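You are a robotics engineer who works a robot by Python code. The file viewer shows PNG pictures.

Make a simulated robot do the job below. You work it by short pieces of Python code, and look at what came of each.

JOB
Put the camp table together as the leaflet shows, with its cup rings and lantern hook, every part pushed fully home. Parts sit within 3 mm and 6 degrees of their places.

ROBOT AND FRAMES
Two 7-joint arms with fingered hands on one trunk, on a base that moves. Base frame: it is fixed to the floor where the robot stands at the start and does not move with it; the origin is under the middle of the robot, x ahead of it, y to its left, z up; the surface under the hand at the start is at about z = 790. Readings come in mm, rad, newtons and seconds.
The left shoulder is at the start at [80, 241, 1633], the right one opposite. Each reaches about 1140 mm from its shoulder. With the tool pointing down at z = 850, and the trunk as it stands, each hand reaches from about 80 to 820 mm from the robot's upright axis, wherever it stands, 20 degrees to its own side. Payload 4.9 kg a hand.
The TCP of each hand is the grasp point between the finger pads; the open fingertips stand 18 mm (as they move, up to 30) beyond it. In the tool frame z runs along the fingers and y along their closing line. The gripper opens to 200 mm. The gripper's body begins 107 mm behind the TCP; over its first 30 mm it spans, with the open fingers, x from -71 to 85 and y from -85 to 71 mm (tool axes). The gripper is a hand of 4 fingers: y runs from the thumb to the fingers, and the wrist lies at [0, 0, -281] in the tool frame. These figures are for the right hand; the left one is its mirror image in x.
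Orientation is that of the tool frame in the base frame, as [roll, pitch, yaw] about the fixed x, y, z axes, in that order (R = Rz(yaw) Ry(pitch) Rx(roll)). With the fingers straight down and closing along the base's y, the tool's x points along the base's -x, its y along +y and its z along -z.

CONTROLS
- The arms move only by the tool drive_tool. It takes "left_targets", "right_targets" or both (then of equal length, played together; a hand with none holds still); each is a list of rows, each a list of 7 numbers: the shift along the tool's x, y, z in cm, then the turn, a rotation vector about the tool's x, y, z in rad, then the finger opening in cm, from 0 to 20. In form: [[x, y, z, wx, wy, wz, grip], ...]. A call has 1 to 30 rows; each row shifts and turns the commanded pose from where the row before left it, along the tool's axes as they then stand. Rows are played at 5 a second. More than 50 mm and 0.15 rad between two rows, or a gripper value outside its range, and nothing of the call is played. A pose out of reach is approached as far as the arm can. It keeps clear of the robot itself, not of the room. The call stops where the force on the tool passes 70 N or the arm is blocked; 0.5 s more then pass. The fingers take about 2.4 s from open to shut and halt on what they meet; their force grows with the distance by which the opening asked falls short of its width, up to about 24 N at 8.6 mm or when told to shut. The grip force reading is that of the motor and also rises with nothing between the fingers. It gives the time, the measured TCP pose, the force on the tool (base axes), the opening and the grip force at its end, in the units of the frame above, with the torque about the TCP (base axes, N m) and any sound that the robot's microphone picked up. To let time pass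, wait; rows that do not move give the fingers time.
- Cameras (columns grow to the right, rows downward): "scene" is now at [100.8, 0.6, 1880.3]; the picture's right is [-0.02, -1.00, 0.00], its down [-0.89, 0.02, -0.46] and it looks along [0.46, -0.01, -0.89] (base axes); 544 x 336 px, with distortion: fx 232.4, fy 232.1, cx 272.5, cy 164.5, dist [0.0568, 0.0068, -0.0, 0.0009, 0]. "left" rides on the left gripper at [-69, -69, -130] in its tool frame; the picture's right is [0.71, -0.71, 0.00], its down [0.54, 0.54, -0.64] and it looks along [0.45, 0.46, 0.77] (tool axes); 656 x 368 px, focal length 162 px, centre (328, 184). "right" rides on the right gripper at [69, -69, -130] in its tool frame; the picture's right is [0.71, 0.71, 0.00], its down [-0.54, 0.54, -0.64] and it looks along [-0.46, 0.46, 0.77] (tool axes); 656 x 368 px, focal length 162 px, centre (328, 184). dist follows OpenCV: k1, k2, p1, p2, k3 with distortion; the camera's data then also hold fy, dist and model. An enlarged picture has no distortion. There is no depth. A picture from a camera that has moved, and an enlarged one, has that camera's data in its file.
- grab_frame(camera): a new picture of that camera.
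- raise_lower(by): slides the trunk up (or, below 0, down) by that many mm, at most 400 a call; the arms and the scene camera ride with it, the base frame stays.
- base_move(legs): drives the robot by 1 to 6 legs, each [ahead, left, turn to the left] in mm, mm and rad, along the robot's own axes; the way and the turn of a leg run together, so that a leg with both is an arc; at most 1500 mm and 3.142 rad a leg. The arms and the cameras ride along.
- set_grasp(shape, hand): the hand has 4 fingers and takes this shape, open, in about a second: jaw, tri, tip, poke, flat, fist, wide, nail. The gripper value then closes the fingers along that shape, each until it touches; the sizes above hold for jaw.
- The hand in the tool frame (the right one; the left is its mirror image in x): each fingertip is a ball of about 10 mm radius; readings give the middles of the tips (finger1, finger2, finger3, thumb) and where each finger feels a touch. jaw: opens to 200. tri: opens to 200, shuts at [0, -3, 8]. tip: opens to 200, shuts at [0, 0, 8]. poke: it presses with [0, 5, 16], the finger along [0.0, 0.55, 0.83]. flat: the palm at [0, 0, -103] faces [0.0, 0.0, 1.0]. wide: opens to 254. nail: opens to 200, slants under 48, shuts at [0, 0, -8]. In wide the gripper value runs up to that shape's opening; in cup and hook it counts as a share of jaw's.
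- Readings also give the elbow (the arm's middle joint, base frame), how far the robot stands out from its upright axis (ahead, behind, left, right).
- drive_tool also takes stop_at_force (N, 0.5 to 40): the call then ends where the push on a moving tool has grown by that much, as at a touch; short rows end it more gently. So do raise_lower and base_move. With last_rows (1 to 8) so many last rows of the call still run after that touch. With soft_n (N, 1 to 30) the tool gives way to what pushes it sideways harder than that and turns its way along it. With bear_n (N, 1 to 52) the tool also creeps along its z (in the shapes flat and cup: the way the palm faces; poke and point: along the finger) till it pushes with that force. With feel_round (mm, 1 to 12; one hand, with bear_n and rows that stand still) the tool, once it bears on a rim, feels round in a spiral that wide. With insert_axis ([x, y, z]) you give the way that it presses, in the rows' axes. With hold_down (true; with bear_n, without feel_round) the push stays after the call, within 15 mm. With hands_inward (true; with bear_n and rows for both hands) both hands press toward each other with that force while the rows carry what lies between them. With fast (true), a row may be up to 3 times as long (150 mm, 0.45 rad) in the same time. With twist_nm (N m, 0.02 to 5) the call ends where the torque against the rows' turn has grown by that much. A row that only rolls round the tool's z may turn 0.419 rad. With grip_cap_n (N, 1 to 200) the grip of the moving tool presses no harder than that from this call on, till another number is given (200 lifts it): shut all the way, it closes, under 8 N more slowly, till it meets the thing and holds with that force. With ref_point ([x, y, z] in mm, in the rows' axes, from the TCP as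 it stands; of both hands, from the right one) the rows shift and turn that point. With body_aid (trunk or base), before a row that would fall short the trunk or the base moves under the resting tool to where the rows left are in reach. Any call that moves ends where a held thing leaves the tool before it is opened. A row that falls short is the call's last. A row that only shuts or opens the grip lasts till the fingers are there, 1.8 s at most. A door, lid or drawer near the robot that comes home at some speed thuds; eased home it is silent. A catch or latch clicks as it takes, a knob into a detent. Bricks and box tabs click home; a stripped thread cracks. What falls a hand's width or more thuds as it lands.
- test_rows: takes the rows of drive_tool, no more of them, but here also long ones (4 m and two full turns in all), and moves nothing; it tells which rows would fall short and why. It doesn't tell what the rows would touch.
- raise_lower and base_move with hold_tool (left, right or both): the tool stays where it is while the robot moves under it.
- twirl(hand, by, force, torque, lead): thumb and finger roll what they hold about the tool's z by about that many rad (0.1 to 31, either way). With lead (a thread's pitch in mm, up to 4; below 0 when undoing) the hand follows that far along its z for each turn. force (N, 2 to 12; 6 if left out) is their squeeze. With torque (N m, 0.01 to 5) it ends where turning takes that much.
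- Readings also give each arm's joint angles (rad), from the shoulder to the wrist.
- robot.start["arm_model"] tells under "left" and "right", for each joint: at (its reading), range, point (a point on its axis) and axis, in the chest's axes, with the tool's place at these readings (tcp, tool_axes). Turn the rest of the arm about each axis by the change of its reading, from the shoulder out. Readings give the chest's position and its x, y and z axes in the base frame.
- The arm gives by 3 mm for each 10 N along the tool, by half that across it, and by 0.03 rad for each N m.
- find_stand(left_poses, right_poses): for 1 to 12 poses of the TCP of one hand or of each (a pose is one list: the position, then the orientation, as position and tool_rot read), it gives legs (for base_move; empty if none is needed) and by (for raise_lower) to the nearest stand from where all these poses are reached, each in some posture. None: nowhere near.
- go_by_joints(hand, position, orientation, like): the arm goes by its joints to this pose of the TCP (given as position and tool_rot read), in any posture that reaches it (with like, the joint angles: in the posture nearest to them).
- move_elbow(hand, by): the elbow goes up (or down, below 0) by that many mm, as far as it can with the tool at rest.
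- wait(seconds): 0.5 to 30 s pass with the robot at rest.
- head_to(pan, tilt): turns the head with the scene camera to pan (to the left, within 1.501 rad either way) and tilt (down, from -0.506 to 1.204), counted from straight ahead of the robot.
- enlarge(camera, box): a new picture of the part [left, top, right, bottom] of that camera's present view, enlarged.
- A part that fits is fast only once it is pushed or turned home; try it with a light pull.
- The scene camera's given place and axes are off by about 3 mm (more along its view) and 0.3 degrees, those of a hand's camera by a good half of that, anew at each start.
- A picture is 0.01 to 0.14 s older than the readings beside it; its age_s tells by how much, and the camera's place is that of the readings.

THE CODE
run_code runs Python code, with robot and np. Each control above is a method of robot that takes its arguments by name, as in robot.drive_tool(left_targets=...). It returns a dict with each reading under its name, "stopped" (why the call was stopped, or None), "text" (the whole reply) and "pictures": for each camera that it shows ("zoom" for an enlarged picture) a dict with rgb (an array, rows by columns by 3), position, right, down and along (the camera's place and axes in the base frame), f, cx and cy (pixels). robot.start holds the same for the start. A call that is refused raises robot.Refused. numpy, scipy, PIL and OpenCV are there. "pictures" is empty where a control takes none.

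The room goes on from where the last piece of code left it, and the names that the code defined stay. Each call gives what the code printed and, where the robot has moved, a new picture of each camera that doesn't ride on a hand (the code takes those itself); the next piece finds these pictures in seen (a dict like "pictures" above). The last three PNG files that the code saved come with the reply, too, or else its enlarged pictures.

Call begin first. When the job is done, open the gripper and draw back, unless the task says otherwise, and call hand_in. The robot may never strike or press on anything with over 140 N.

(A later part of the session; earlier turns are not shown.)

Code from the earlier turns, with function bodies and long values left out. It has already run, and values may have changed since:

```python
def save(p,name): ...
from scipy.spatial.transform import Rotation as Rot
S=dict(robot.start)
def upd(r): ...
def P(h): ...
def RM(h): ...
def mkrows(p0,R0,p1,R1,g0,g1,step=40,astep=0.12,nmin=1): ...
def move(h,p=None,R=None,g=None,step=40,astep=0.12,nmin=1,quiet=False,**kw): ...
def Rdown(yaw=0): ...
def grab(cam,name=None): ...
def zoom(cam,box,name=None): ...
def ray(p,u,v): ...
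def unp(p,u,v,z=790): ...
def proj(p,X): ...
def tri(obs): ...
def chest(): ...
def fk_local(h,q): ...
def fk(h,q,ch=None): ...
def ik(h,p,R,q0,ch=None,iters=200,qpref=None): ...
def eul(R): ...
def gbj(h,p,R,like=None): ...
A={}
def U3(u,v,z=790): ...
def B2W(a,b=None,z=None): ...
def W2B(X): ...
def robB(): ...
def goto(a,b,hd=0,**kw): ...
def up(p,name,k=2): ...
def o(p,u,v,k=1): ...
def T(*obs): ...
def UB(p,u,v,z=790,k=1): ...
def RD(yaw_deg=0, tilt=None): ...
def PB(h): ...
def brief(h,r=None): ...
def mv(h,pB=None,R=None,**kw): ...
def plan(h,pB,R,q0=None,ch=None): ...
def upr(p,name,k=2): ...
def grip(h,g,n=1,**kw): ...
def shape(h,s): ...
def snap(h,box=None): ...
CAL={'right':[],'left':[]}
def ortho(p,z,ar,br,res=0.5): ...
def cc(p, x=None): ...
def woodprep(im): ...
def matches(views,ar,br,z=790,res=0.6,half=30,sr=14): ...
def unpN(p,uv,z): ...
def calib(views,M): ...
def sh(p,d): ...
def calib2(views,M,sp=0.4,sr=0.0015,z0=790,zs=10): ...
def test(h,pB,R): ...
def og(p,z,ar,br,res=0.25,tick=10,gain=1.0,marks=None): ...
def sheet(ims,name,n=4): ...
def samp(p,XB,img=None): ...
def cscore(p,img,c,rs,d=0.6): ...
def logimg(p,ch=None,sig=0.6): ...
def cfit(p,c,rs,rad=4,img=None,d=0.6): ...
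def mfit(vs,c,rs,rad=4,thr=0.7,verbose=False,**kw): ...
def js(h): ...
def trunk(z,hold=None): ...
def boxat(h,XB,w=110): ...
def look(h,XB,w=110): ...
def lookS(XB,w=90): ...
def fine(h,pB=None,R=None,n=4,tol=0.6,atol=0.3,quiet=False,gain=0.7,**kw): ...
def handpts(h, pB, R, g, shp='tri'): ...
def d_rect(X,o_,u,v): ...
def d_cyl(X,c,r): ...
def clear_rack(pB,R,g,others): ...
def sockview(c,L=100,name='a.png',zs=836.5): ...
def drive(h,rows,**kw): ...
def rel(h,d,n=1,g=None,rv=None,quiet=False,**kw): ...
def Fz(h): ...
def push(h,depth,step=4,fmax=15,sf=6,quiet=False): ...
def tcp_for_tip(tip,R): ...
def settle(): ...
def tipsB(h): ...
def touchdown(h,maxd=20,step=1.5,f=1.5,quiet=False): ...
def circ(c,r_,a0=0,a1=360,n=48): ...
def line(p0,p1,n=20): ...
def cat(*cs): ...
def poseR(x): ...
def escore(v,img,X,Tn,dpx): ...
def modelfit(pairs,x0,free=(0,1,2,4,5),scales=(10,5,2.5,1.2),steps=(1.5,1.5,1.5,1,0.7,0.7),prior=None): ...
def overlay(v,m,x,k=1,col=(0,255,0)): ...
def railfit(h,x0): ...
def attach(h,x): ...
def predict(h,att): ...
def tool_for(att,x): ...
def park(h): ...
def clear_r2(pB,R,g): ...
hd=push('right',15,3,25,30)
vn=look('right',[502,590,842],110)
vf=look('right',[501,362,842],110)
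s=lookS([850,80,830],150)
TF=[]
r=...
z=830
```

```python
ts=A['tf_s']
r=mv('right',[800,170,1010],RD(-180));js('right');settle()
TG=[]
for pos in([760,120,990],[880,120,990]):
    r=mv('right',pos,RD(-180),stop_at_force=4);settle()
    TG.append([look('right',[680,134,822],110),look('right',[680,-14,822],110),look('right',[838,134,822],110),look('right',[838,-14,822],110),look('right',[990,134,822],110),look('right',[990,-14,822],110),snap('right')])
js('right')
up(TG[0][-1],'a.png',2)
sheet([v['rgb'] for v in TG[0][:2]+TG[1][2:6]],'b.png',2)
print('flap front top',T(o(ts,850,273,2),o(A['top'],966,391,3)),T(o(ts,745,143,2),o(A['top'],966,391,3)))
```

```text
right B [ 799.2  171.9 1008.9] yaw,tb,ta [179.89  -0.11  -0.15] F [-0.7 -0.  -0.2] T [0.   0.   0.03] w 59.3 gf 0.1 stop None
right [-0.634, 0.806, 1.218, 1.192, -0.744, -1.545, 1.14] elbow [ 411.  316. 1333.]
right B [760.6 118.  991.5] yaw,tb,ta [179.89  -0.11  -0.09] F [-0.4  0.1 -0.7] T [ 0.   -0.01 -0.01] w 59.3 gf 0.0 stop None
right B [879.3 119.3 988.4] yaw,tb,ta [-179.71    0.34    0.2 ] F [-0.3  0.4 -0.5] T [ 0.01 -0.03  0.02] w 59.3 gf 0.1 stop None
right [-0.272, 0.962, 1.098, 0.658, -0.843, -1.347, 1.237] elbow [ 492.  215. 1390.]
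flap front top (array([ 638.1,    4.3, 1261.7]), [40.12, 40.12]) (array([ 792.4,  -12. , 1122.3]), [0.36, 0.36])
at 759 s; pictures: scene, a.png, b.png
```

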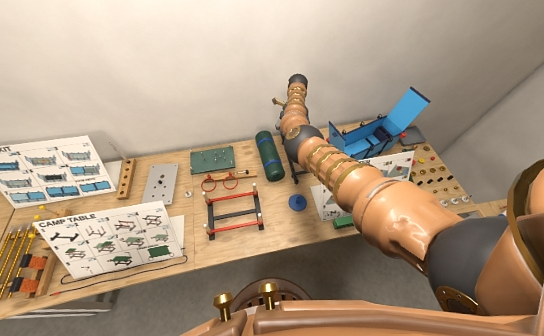

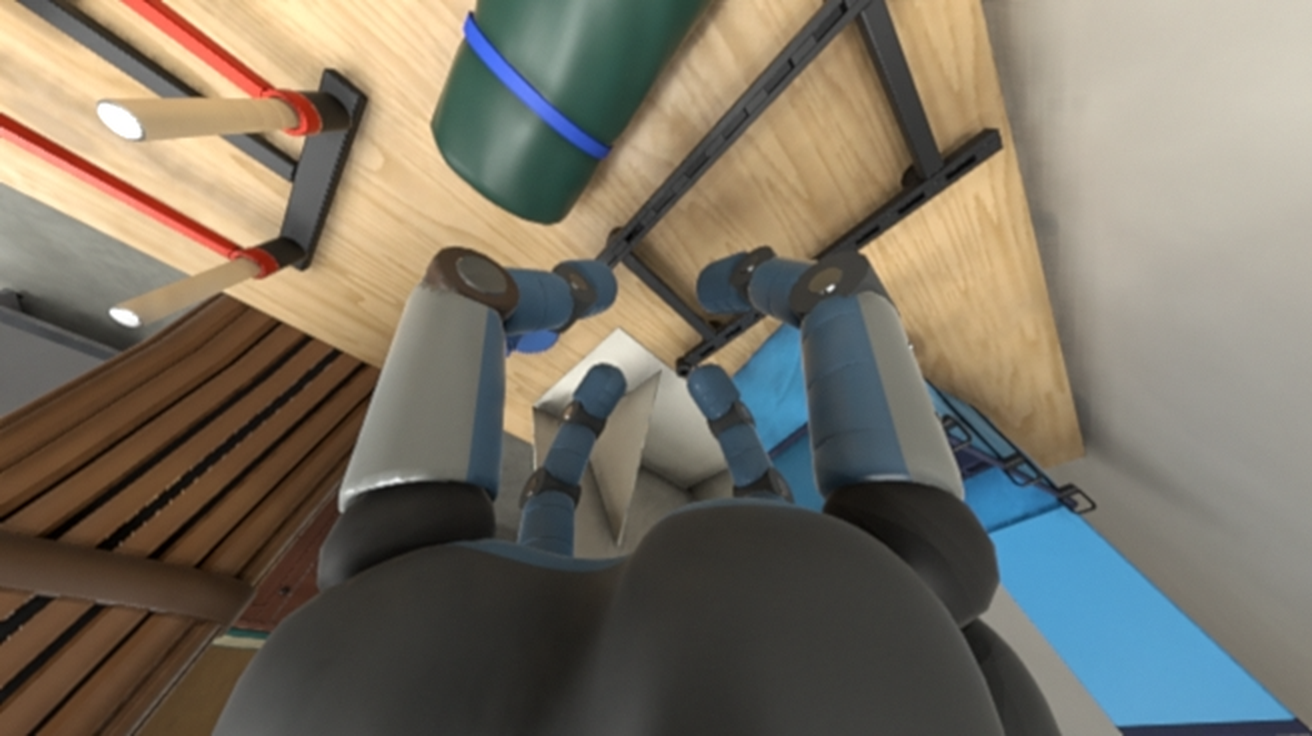

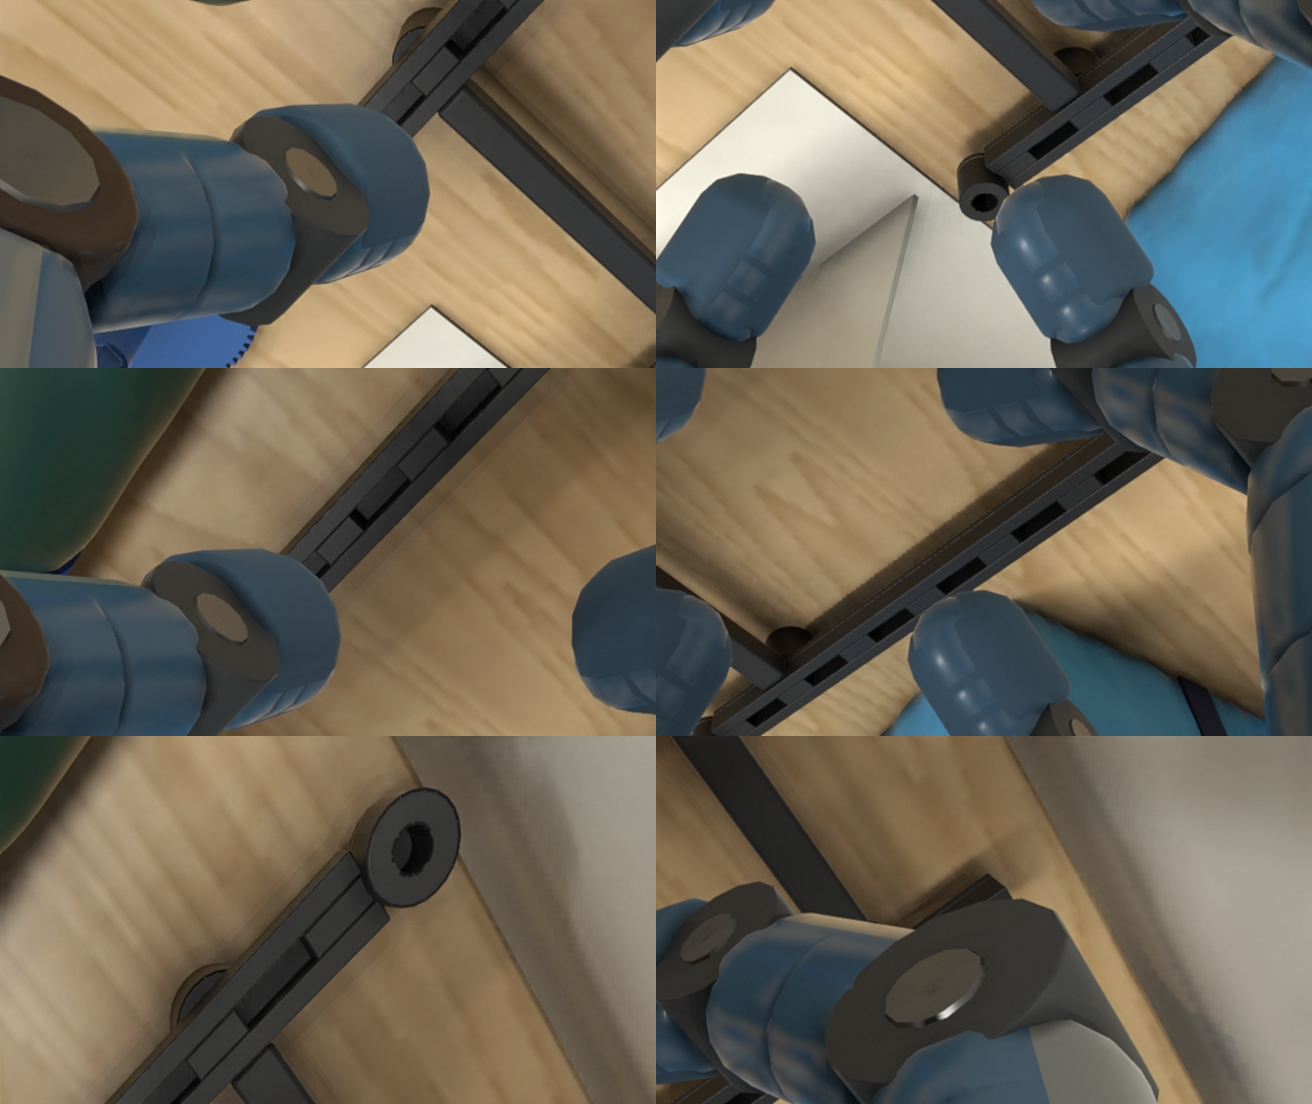

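```python
r=mv('right',[800,260,1010],RD(-180))
s=lookS([780,0,950],150);up(s,'a.png',2);A['tf_s2']=s
for z in(818,822,826):
    print(z,[cfit(v,[1012,134,z],[(10,0),(3.8,0)],8)[0].round(1) for v in(TG[1][4],TF[1][2],TF[2][2])])
sheet([og(TG[1][4],822,(920,1030),(105,165),0.16,gain=1.8),og(TF[2][2],822,(920,1030),(105,165),0.16,gain=1.8),og(TG[0][1],822,(640,750),(-45,15),0.16,gain=1.8),og(TG[1][2],822,(790,900),(105,165),0.16,gain=1.8)],'b.png',4)
```

```text
right B [ 799.6  262.3 1008. ] yaw,tb,ta [179.83  -0.23   0.03] F [ 0.1 -0.1 -0.2] T [-0.    0.01  0.01] w 59.3 gf 0.2 stop None
818 [array([1012.7,  131. ,  818. ]), array([1019.5,  135.8,  818. ]), array([1016.1,  134.3,  818. ])]
822 [array([1011.9,  132.3,  822. ]), array([1015.4,  135.5,  822. ]), array([1013.4,  134. ,  822. ])]
826 [array([1011.3,  132.2,  826. ]), array([1011.3,  135.1,  826. ]), array([1010.7,  133.9,  826. ])]
at 760 s; pictures: scene, a.png, b.png
```

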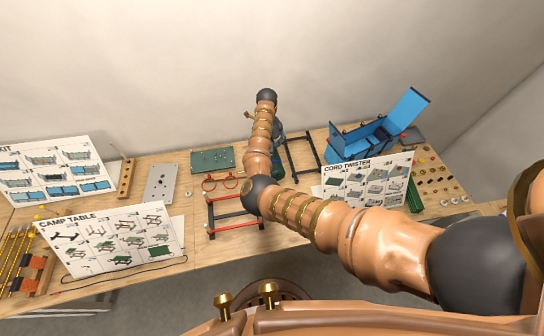

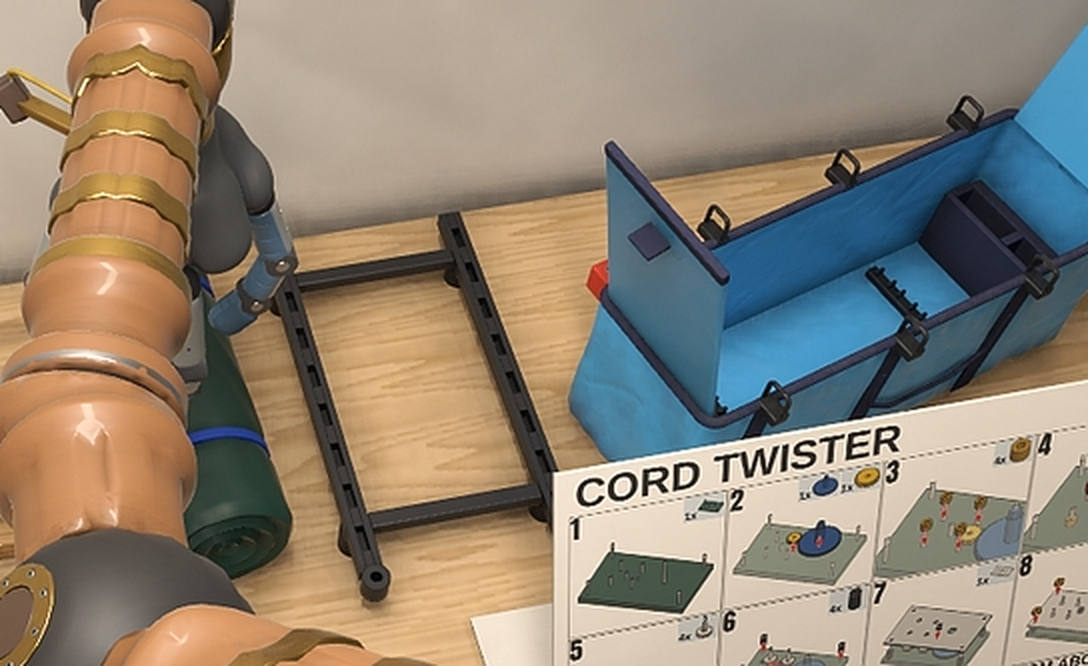

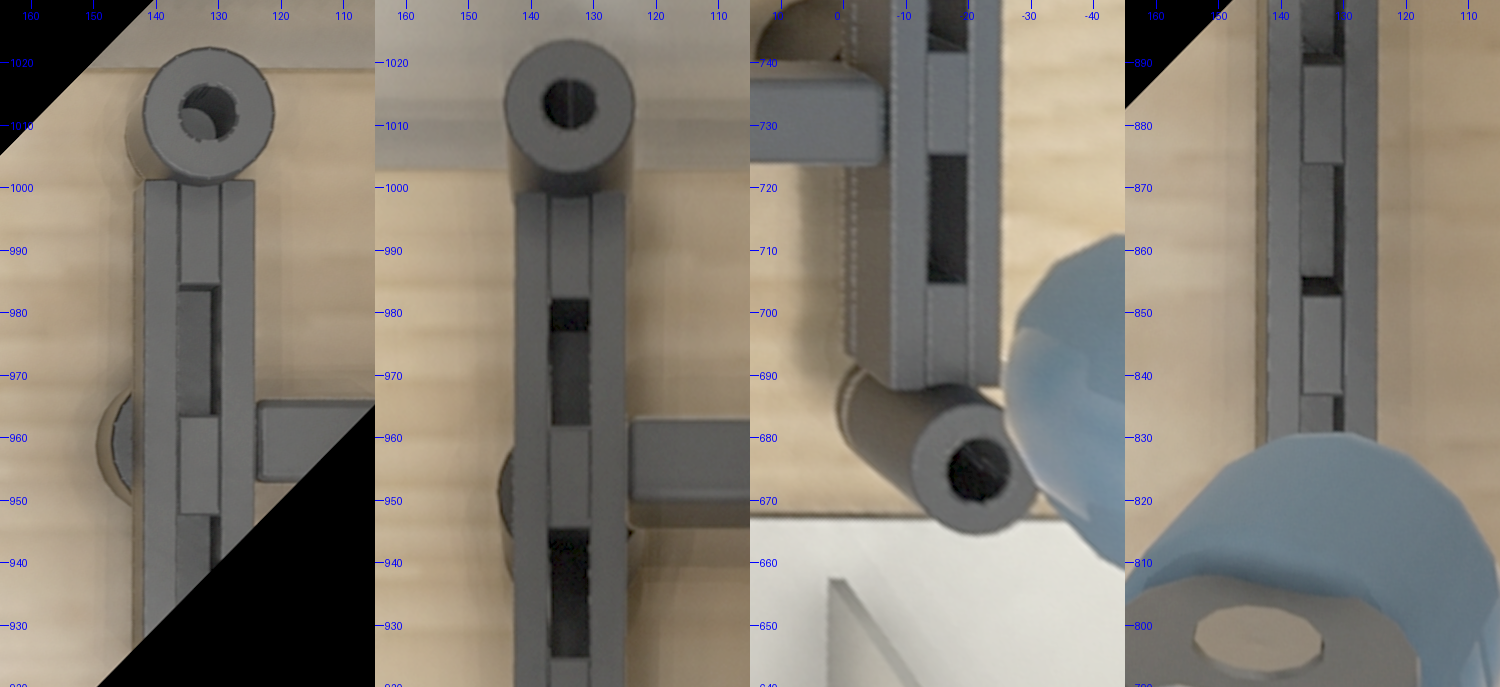

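```python
print('flap corner',T(o(A['tf_s2'],609,146,2),o(A['top'],966,391,3),o(ts,745,143,2)))
shape('right','tip');grip('right',18.8,2);print(S['right_fingertips'])
r=mv('right',[820,230,1080],RD(-180))
r=upd(robot.raise_lower(by=-125));brief('right');js('right')
r=mv('right',[841.5,110,945],RD(-180),stop_at_force=3);assert not r['stopped']
r=mv('right',[841.5,58.5,900],RD(-180),stop_at_force=3);assert not r['stopped'];settle()
r=mv('right',[841.5,58.5,855],RD(-180),stop_at_force=3);settle();js('right')
v=snap('right');up(v,'a.png',2)
s=lookS([800,30,950],150);up(s,'b.png',2)
```

```text
flap corner (array([ 792.9,  -12.3, 1120.5]), [1.49, 0.48, 1.14])
[[146.1, -0.1, -12.7], [-0.6, 102.3, 8.5], [-145.3, -1.3, -11.5], [1.0, -102.8, 8.5]]
right B [ 821.   228.6 1080.1] yaw,tb,ta [179.83  -0.17   0.15] F [-0.2 -0.3 -0.1] T [0.05 0.03 0.03] w 186.0 gf 0.1 stop None
right B [819.8 229.9 954.9] yaw,tb,ta [179.89  -0.17   0.03] F [ 0.1 -1.  -0.3] T [0.   0.02 0.03] w 186.0 gf 0.1 stop None
right [-0.695, 0.899, 1.187, 1.223, -0.808, -1.632, 1.197] elbow [ 420.  350. 1240.]
right B [842.1 109.  945.9] yaw,tb,ta [-179.94   -0.     -0.21] F [0.6 0.2 0.4] T [-0.05  0.02 -0.03] w 186.0 gf 0.1 stop None
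right B [844.5  59.3 900.4] yaw,tb,ta [-179.94   -0.     -0.21] F [0.1 0.4 0.1] T [ 0.    0.03 -0.03] w 186.0 gf 0.0 stop None
right B [837.4  58.4 854.1] yaw,tb,ta [-179.94    0.17    0.26] F [-0.3 -0.2  0.4] T [0.   0.   0.01] w 186.0 gf 0.1 stop None
right [-0.311, 0.874, 1.148, 0.887, -0.784, -1.408, 1.072] elbow [ 467.  222. 1234.]
at 778 s; pictures: scene, a.png, b.png
```

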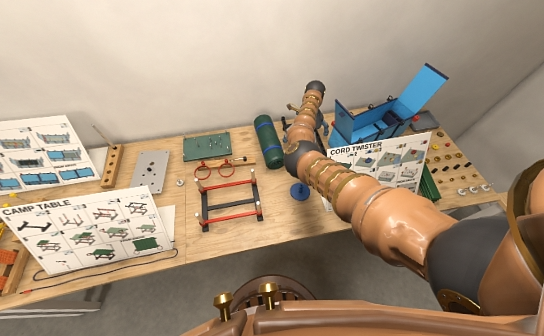

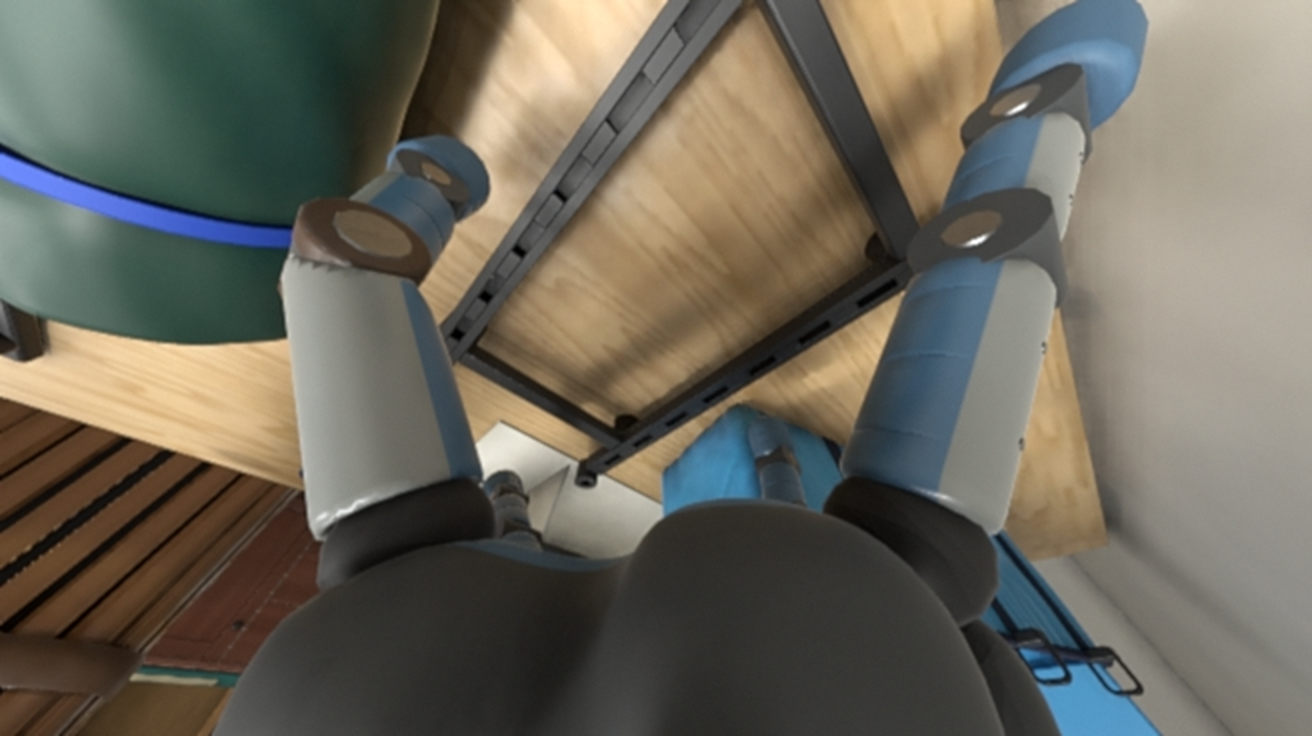

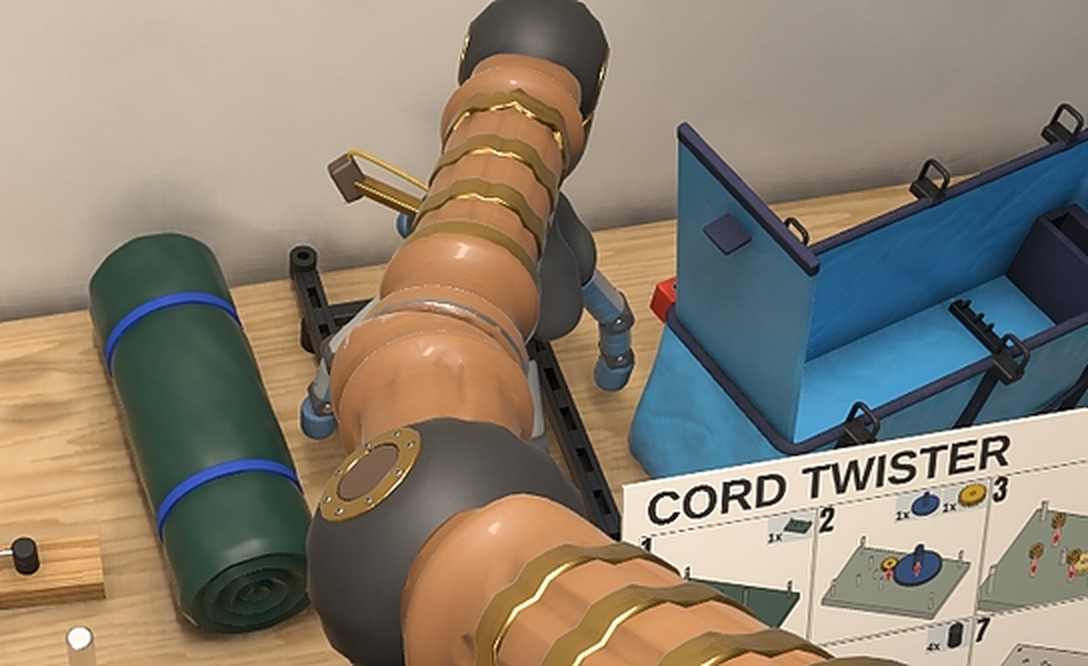

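```python
SLOTY=(np.arange(8)-3.5)*37
def frame_model():
    cs=[]
    for sx in(-1,1):
        for e in(66,84): cs.append(line([sx*e,-150,0],[sx*e,150,0],40))
        for y in SLOTY:
            for dx in(-3.25,3.25): cs.append(line([sx*75+dx,y-8,0],[sx*75+dx,y+8,0],4))
            for dy in(-10.5,10.5): cs.append(line([sx*75-2.3,y+dy,0],[sx*75+2.3,y+dy,0],5))
    for sy in(-1,1):
        for e in(108.5,121.5): cs.append(line([-62,sy*e,-1],[62,sy*e,-1],16))
    for c in([-75,-166.5,4.5],[-75,166.5,4.5],[75,-166.5,4.5]): cs+= [circ(c,10.25,n=20),circ(c,4.25,n=12)]
    return cat(*cs)
FM=frame_model()
def framefit(h,x0,free=(0,1,2,3,4,5),scales=(4,2,1),name='a.png',boxes=None,prior=None):
    vs=[cc(snap(h,b)) for b in (boxes or ([200,0,400,112],[340,60,500,150],[200,100,380,201],[270,150,430,240]))]
    x,s=modelfit([(v,FM) for v in vs],x0,free=free,scales=scales,steps=(1.5,1.5,1.5,.7,.7,.7),prior=prior)
    print('frame',x.round(2),round(s,3),'rel',(x[:3]-PB(h)).round(1))
    if name: sheet([overlay(v,FM,x) for v in vs],name,2)
    return x,vs
xf,vs=framefit('right',np.array([844.5,58.5,822,0,0,-90]),free=(0,1,2,5),scales=(6,3,1.5,1))
```

```text
frame [842.67  58.6  821.09   0.     0.   -90.16] 0.128 rel [  5.3   0.1 -32.9]
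at 778 s; pictures: a.png
```

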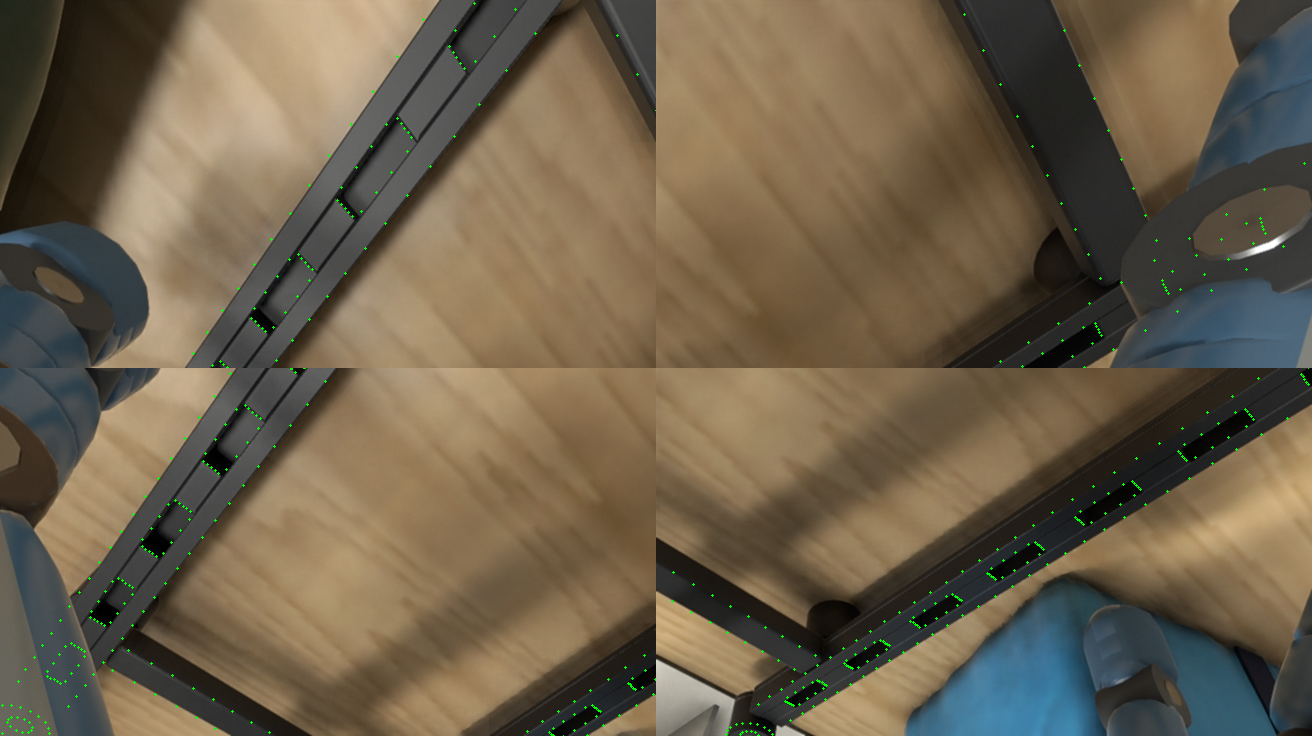

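```python
r=rel('right',[2.3,0.2,-31],6,stop_at_force=2.5);assert not r['stopped'];settle();brief('right')
r=grip('right',0,3);brief('right');print(r.get('right_touch'),S['right_fingertips'])
xf,vs=framefit('right',xf,name=None);ATT=attach('right',xf)
r=rel('right',[0,0,20],5,stop_at_force=8);settle();brief('right');print(S['right_mean force'])
xf,vs=framefit('right',predict('right',ATT),scales=(6,3,1.5,1))
```

```text
right B [841.1  58.8 822.9] yaw,tb,ta [-179.94    0.17    0.26] F [-0.1 -0.3  0.7] T [ 0.01 -0.05  0.  ] w 186.0 gf 0.1 stop None
right B [840.4  57.3 821.9] yaw,tb,ta [-179.94    0.17    0.26] F [ 0.6 -0.2  0.5] T [ 0.02  0.02 -0.01] w 186.0 gf 0.1 stop None
right B [839.4  58.4 822.6] yaw,tb,ta [-179.94    0.29    0.26] F [-0.2  0.9 -0.5] T [ 0.04  0.22 -0.03] w 161.8 gf 24.4 stop None
[[123.1, 0.4, 0.0], [0.1, 83.0, 9.4], [-119.9, 1.2, -0.1], [0.5, -85.1, 7.5]] [[131.6, -0.4, -1.8], [0.3, 89.4, 8.8], [-128.2, 0.1, 0.3], [0.1, -92.1, 8.7]]
frame [842.5   58.77 820.87   0.03  -0.18 -90.14] 0.078 rel [ 3.1  0.4 -1.7]
right B [840.3  59.1 843.5] yaw,tb,ta [-179.94    0.11    0.26] F [-0.1 -0.4 -1.6] T [ 0.02  0.01 -0.05] w 161.7 gf 24.0 stop None
right B [840.3  59.1 843.4] yaw,tb,ta [-179.94    0.17    0.26] F [ 0.7  0.7 -0.9] T [0. 0. 0.] w 161.7 gf 24.2 stop None
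[0.03, -0.06, -1.57]
frame [843.97  58.95 840.92   0.56  -0.42 -90.09] 0.077 rel [ 3.7 -0.2 -2.5]
at 784 s; pictures: scene, a.png
```

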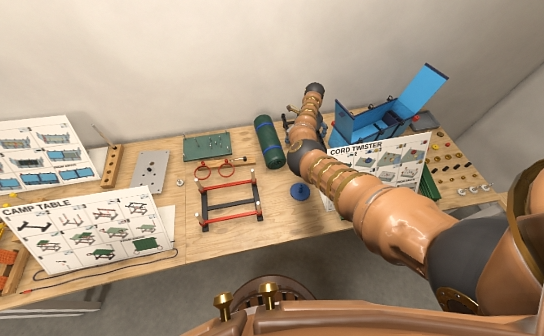

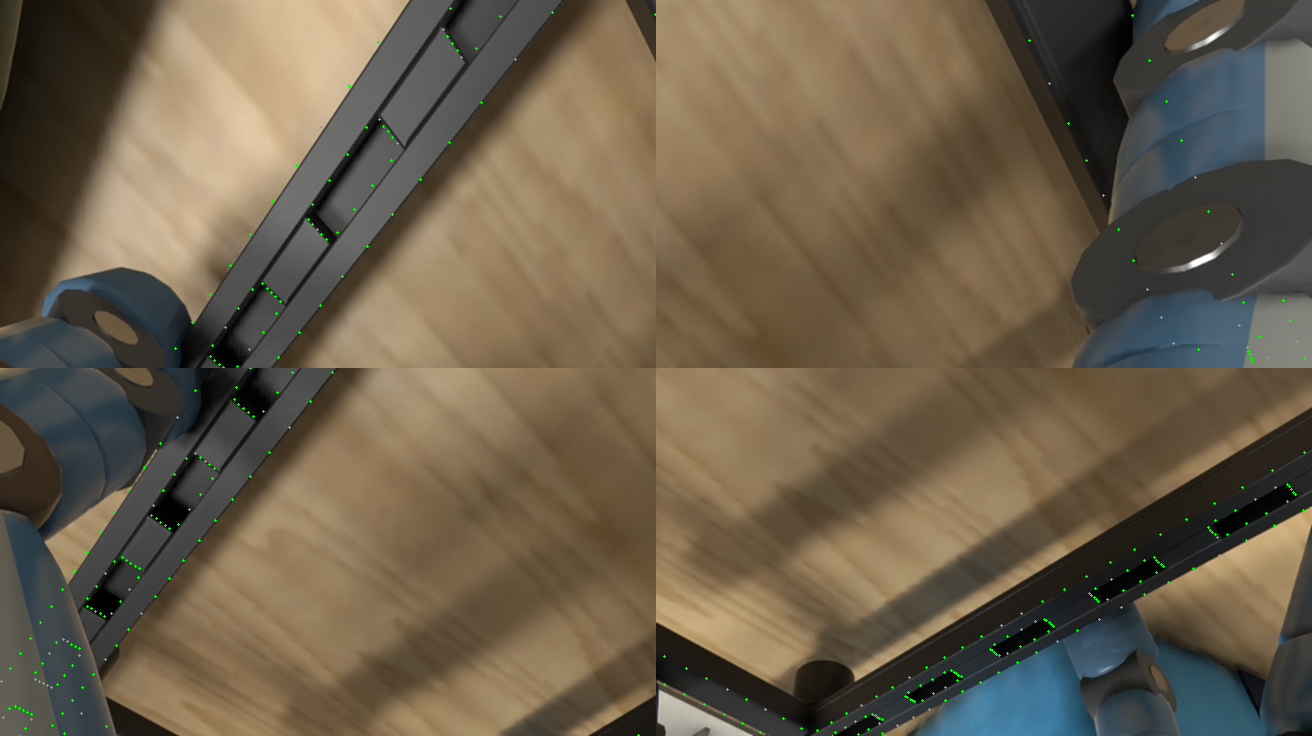

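```python
r=mv('right',[840,66,890],RD(-180),step=15,stop_at_force=6);assert not r['stopped']
r=mv('right',[840,85,945],RD(-180),step=15,stop_at_force=6);assert not r['stopped']
r=mv('right',[830,160,985],RD(-180),step=20);print(r.get('right_touch'))
r=mv('right',[760,330,990],RD(-180),step=20);js('right')
r=upd(robot.raise_lower(by=30))
r=mv('right',[700,400,1010],RD(-90),step=20,astep=0.08);js('right');print(r.get('right_touch'))
settle()
xf,vs=framefit('right',predict('right',ATT),scales=(6,3,1.5,1))
```

```text
right B [841.1  65.4 888.6] yaw,tb,ta [-179.94    0.17    0.26] F [ 0.3 -0.  -1.9] T [0.   0.03 0.  ] w 161.7 gf 23.4 stop None
right B [840.2  83.6 945.3] yaw,tb,ta [180.    -0.06  -0.32] F [-0.  -0.2 -1.2] T [-0.02  0.    0.02] w 161.7 gf 23.8 stop None
right B [830.2 160.  986.3] yaw,tb,ta [179.88  -0.17  -0.15] F [ 0.2 -0.2 -1.8] T [ 0.03 -0.02  0.  ] w 161.7 gf 24.4 stop None
[[123.9, 0.1, -0.6], [0.6, 82.3, 8.6], [-119.6, 0.5, 1.8], [0.1, -84.8, 6.3]]
right B [759.3 331.1 990.3] yaw,tb,ta [179.89   0.11  -0.03] F [-1.   0.8 -2. ] T [-0.04 -0.    0.02] w 161.7 gf 23.8 stop None
right [-0.955, 0.871, 1.218, 1.433, -0.817, -1.745, 1.283] elbow [ 354.  415. 1230.]
right B [ 700.   401.  1009.1] yaw,tb,ta [-89.87  -0.21   0.23] F [ 0.   0.2 -2.8] T [-0.   -0.02  0.01] w 161.8 gf 23.7 stop None
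right [-1.028, 0.63, 0.935, 1.548, -0.52, -1.904, -0.003] elbow [ 297.  379. 1186.]
[[124.3, 0.3, -0.2], [0.2, 83.6, 9.0], [-119.8, 0.6, 1.8], [-0.2, -84.8, 6.4]]
frame [ 700.63  401.32 1009.64    0.73   -0.71   -0.13] 0.08 rel [ 1.   0.7 -0.9]
at 800 s; pictures: scene, a.png
```

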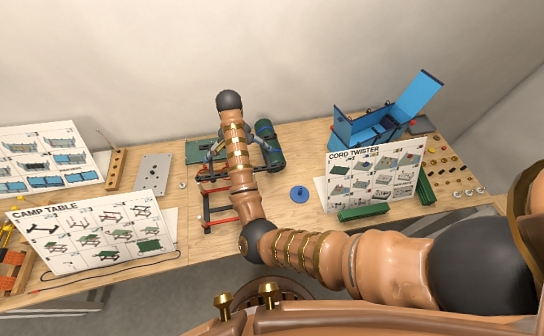

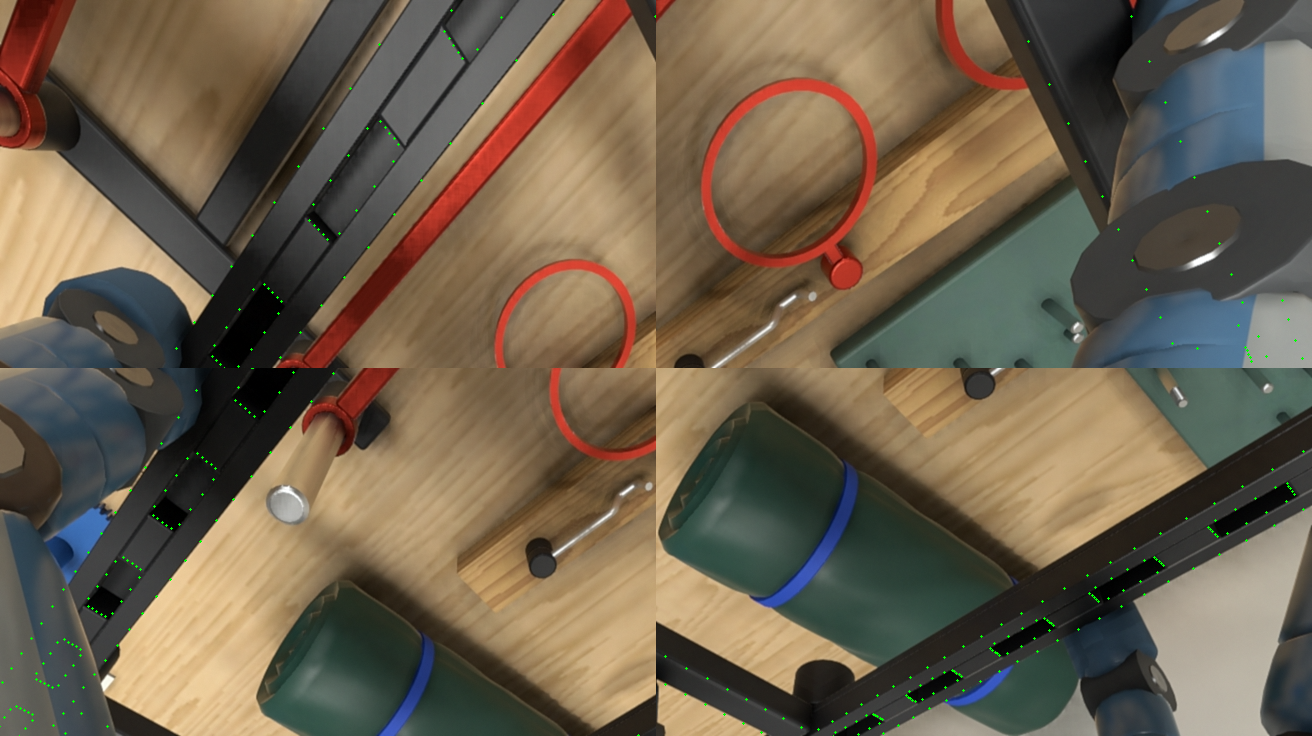

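```python
for h in('right','left'):
    print(np.array([v['tR'].T@(v['position']-v['tp']) for v in CAL[h]]).round(1).T)
print([ (v['tR'].T@(v['raw']['position']-v['tp'])).round(1) for v in vs])
for i in range(2):
    settle();v=snap('right');print(PB('right').round(1),(v['tR'].T@(v['position']-v['tp'])).round(1))
```

```text
[[  67.    67.9   69.7   67.9   68.4   68.3   70.2   67.7   67.9   69.5   68. ]
 [ -67.5  -69.6  -71.8  -68.5  -66.6  -69.2  -68.4  -67.6  -67.7  -70.   -68.9]
 [-131.3 -129.5 -129.3 -129.5 -129.3 -128.6 -129.9 -129.2 -129.  -130.1 -129. ]]
[[ -70.2  -69.8  -68.1  -66.7  -67.8  -68.4  -68.5  -67.6  -71.4  -70.5]
 [ -69.2  -68.1  -68.9  -68.5  -67.6  -68.5  -70.8  -70.2  -68.6  -69.8]
 [-128.2 -130.1 -128.7 -129.8 -130.1 -127.7 -129.3 -128.9 -130.5 -128. ]]
[array([  67.9,  -66.3, -130.6]), array([  67.9,  -66.3, -130.6]), array([  67.9,  -66.3, -130.6]), array([  67.9,  -66.3, -130.6])]
[ 699.7  400.9 1010.1] [  67.9  -66.6 -130.5]
[ 699.7  400.9 1010.2] [  67.9  -66.6 -130.4]
at 801 s; pictures: scene
```

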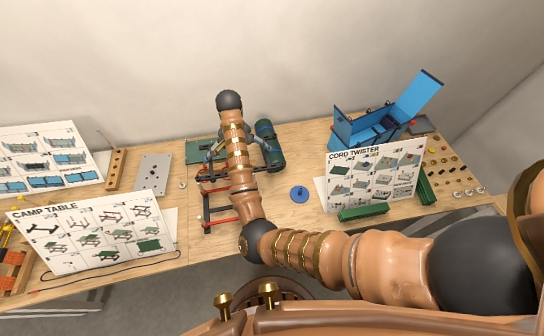

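```python
MOUNT={}
for h in('right','left'):
    t=np.mean([v['tR'].T@(v['position']-v['tp']) for v in CAL[h]],0)
    Rm=Rot.from_matrix([v['tR'].T@np.array([v['right'],v['down'],v['along']]).T for v in CAL[h]]).mean().as_matrix()
    MOUNT[h]=(t,Rm)
def setpose(h,p):
    t,Rm=MOUNT[h];Rc=Rot.from_matrix(np.array([p['right'],p['down'],p['along']]).T).as_matrix();R=Rc@Rm.T
    S[h+'_position']=list(np.array(p['position'])-R@t);S[h+'_tool_rot']=list(Rot.from_matrix(R).as_euler('xyz'))
def snap(h,box=None):
    p=grab(h) if box is None else zoom(h,box)
    setpose(h,p)
    p=dict(p);p['hand']=h;p['tp']=P(h).copy();p['tR']=RM(h).copy();return p
def sync(h):
    settle();setpose(h,grab(h))
def mvp(h,pB,R,n=2,tol=0.7,**kw):
    sync(h)
    for i in range(n):
        r=mv(h,pB,R,quiet=True,**kw);st=r['stopped'];sync(h);S['stopped']=st
        if st or r['short'] or np.linalg.norm(PB(h)-pB)<tol: break
    brief(h);return r
sync('right')
xf,vs=framefit('right',xf,scales=(3,1.5,1),name=None);ATT=attach('right',xf)
pt,Rt=tool_for(ATT,[576+20,474+0,990,0,0,-0.45])
r=mvp('right',pt,Rt,step=20);js('right')
v=snap('right');up(v,'a.png',2)
```

```text
frame [ 700.62  401.73 1009.32    0.72   -0.7    -0.17] 0.08 rel [-1.1  1.3 -1.8]
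right B [598.  472.  991.5] yaw,tb,ta [-89.97   0.26  -0.47] F [ 0.5 -0.2 -2.1] T [0.02 0.01 0.02] w 161.8 gf 24.2 stop None
right [-1.332, 0.508, 1.007, 1.695, -0.463, -1.95, 0.199] elbow [ 209.  376. 1158.]
at 805 s; pictures: scene, a.png
```

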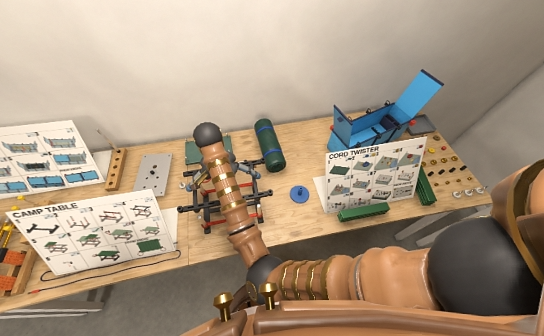

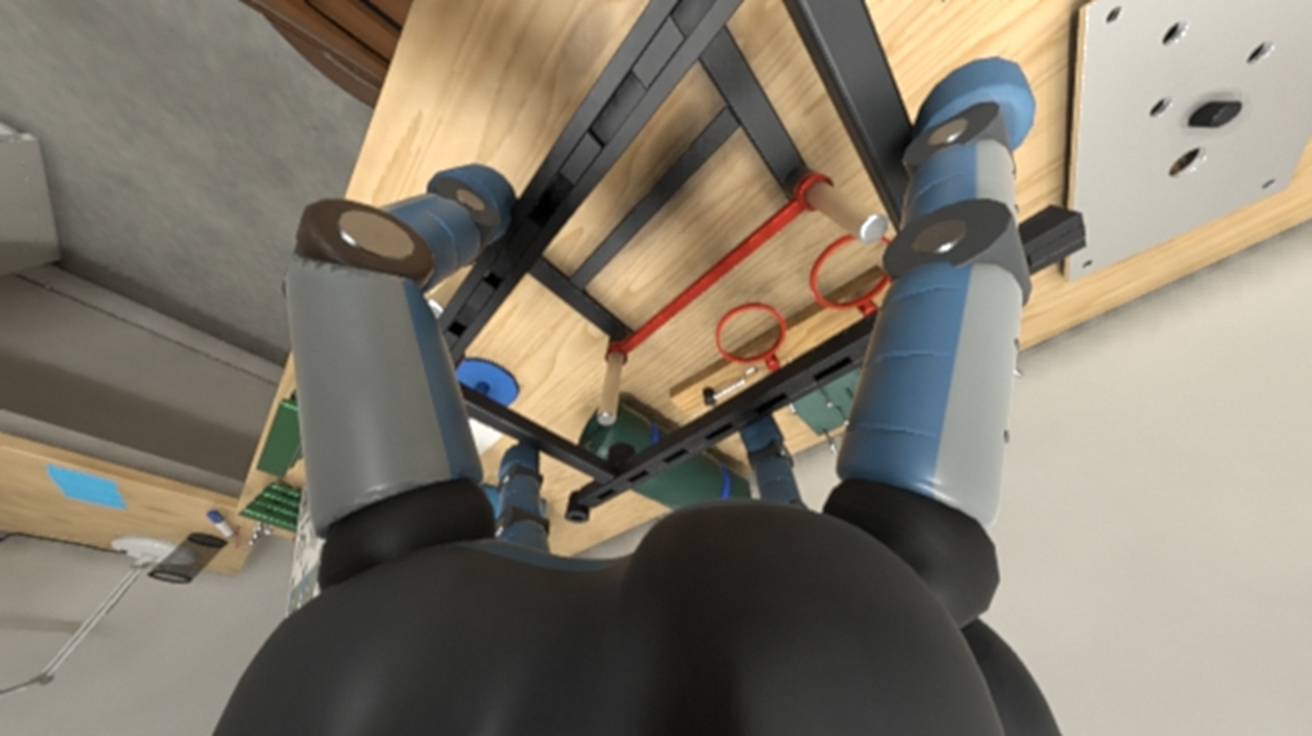

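```python
LEG4=cat(*[circ([sx*75,sy*115,dz],rr,n=24) for sx in(-1,1) for sy in(-1,1) for dz,rr in((0,6.6),(-1.3,8))])
def legmodel(sx,sy): return cat(circ([sx*75,sy*115,0],6.6),circ([sx*75,sy*115,-1.3],8))
xL=np.array([576.5,474,934.5,0,0,-0.45])
def legviews(h,which):
    return [(look(h,xL[:3]+poseR(xL)@[sx*75,sy*115,0],110),legmodel(sx,sy)) for sx,sy in which]
prs=legviews('right',[(1,-1),(1,1)])
x1,s=modelfit(prs,xL,free=(0,1,2,5),scales=(4,2,1));print(x1.round(2),s)
xf1,vs=framefit('right',predict('right',ATT),scales=(3,1.5,1),name=None)
r=mvp('right',PB('right')+[-50,25,0],RM('right'),n=1,step=20)
prs2=legviews('right',[(1,-1),(-1,-1),(-1,1),(1,1)])
x2,s=modelfit(prs2[:3],xL,free=(0,1,2,5),scales=(4,2,1));print(x2.round(2),s)
xf2,vs=framefit('right',predict('right',ATT),scales=(3,1.5,1),name=None)
sheet([overlay(v,m,x1) for v,m in prs]+[overlay(v,m,x2) for v,m in prs2],'a.png',2)
```

```text
[576.98 473.44 935.29   0.     0.    -0.7 ] 0.4306516647338867
frame [596.86 473.31 989.64  -0.01  -0.37  -0.23] 0.082 rel [-1.1  1.4 -1.9]
right B [548.  498.  989.9] yaw,tb,ta [-90.09   0.35  -0.46] F [ 0.1  0.  -2.1] T [-0.02 -0.01  0.01] w 161.8 gf 24.0 stop None
[577.54 473.28 933.23   0.     0.    -0.72] 0.2646145290798611
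frame [546.93 499.43 988.01  -0.    -0.28  -0.37] 0.081 rel [-1.1  1.4 -1.9]
at 807 s; pictures: scene, a.png
```

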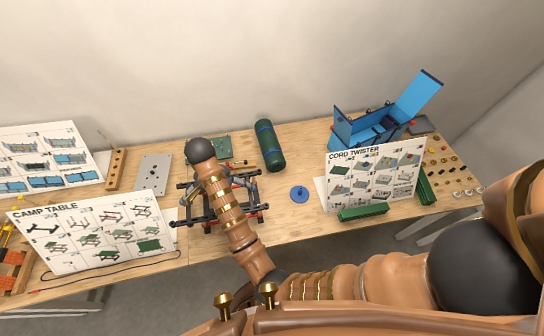

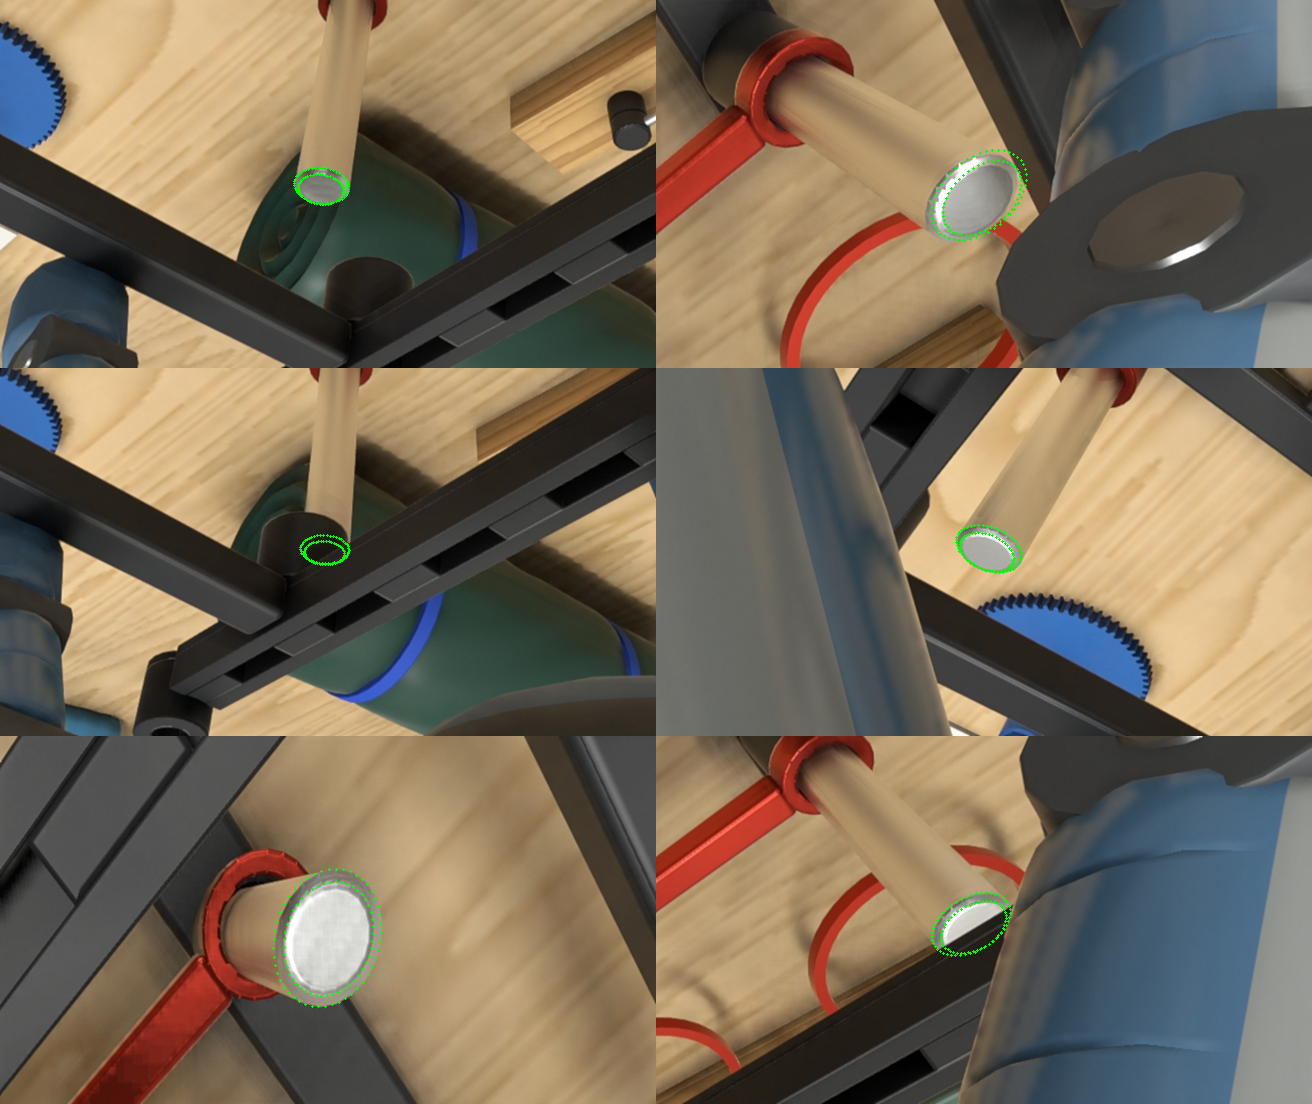

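```python
ATT=attach('right',xf2);xL=np.array([577.3,473.2,934,0,0,-0.7])
pt,Rt=tool_for(ATT,[577.3,473.2,980,0,0,-0.7]);r=mvp('right',pt,Rt,step=15)
pt,Rt=tool_for(ATT,[577.3,473.2,971,0,0,-0.7]);r=mvp('right',pt,Rt,step=5,stop_at_force=3,tol=0.5,n=3)
xf,vs=framefit('right',predict('right',ATT),scales=(2,1),name=None)
SOCKM=cat(*[circ([sx*75,sy*115,-32],12,n=32) for sx in(-1,1) for sy in(-1,1)])
LEGS=cat(*[circ([sx*75,sy*115,dz],8,n=24) for sx in(-1,1) for sy in(-1,1) for dz in(-1.3,-40)])
v1=look('right',[652,357,935],110);v2=look('right',[654,587,920],110)
sheet([overlay(v,[SOCKM,LEGS],[xf,xL]) for v in(v1,v2)]+[v1['rgb'],v2['rgb']],'a.png',2)
```

```text
right B [579.  472.  981.7] yaw,tb,ta [-90.51   0.79  -0.2 ] F [-0.2 -0.8 -1. ] T [ 0.02  0.01 -0.02] w 161.8 gf 23.3 stop None
right B [577.6 473.4 974.4] yaw,tb,ta [-90.47   0.4   -0.47] F [-0.1  0.1 -2.9] T [0.02 0.01 0.02] w 161.8 gf 24.4 stop None
frame [576.53 474.8  972.43  -0.03  -0.23  -0.74] 0.08 rel [-1.1  1.4 -2. ]
at 815 s; pictures: scene, a.png
```

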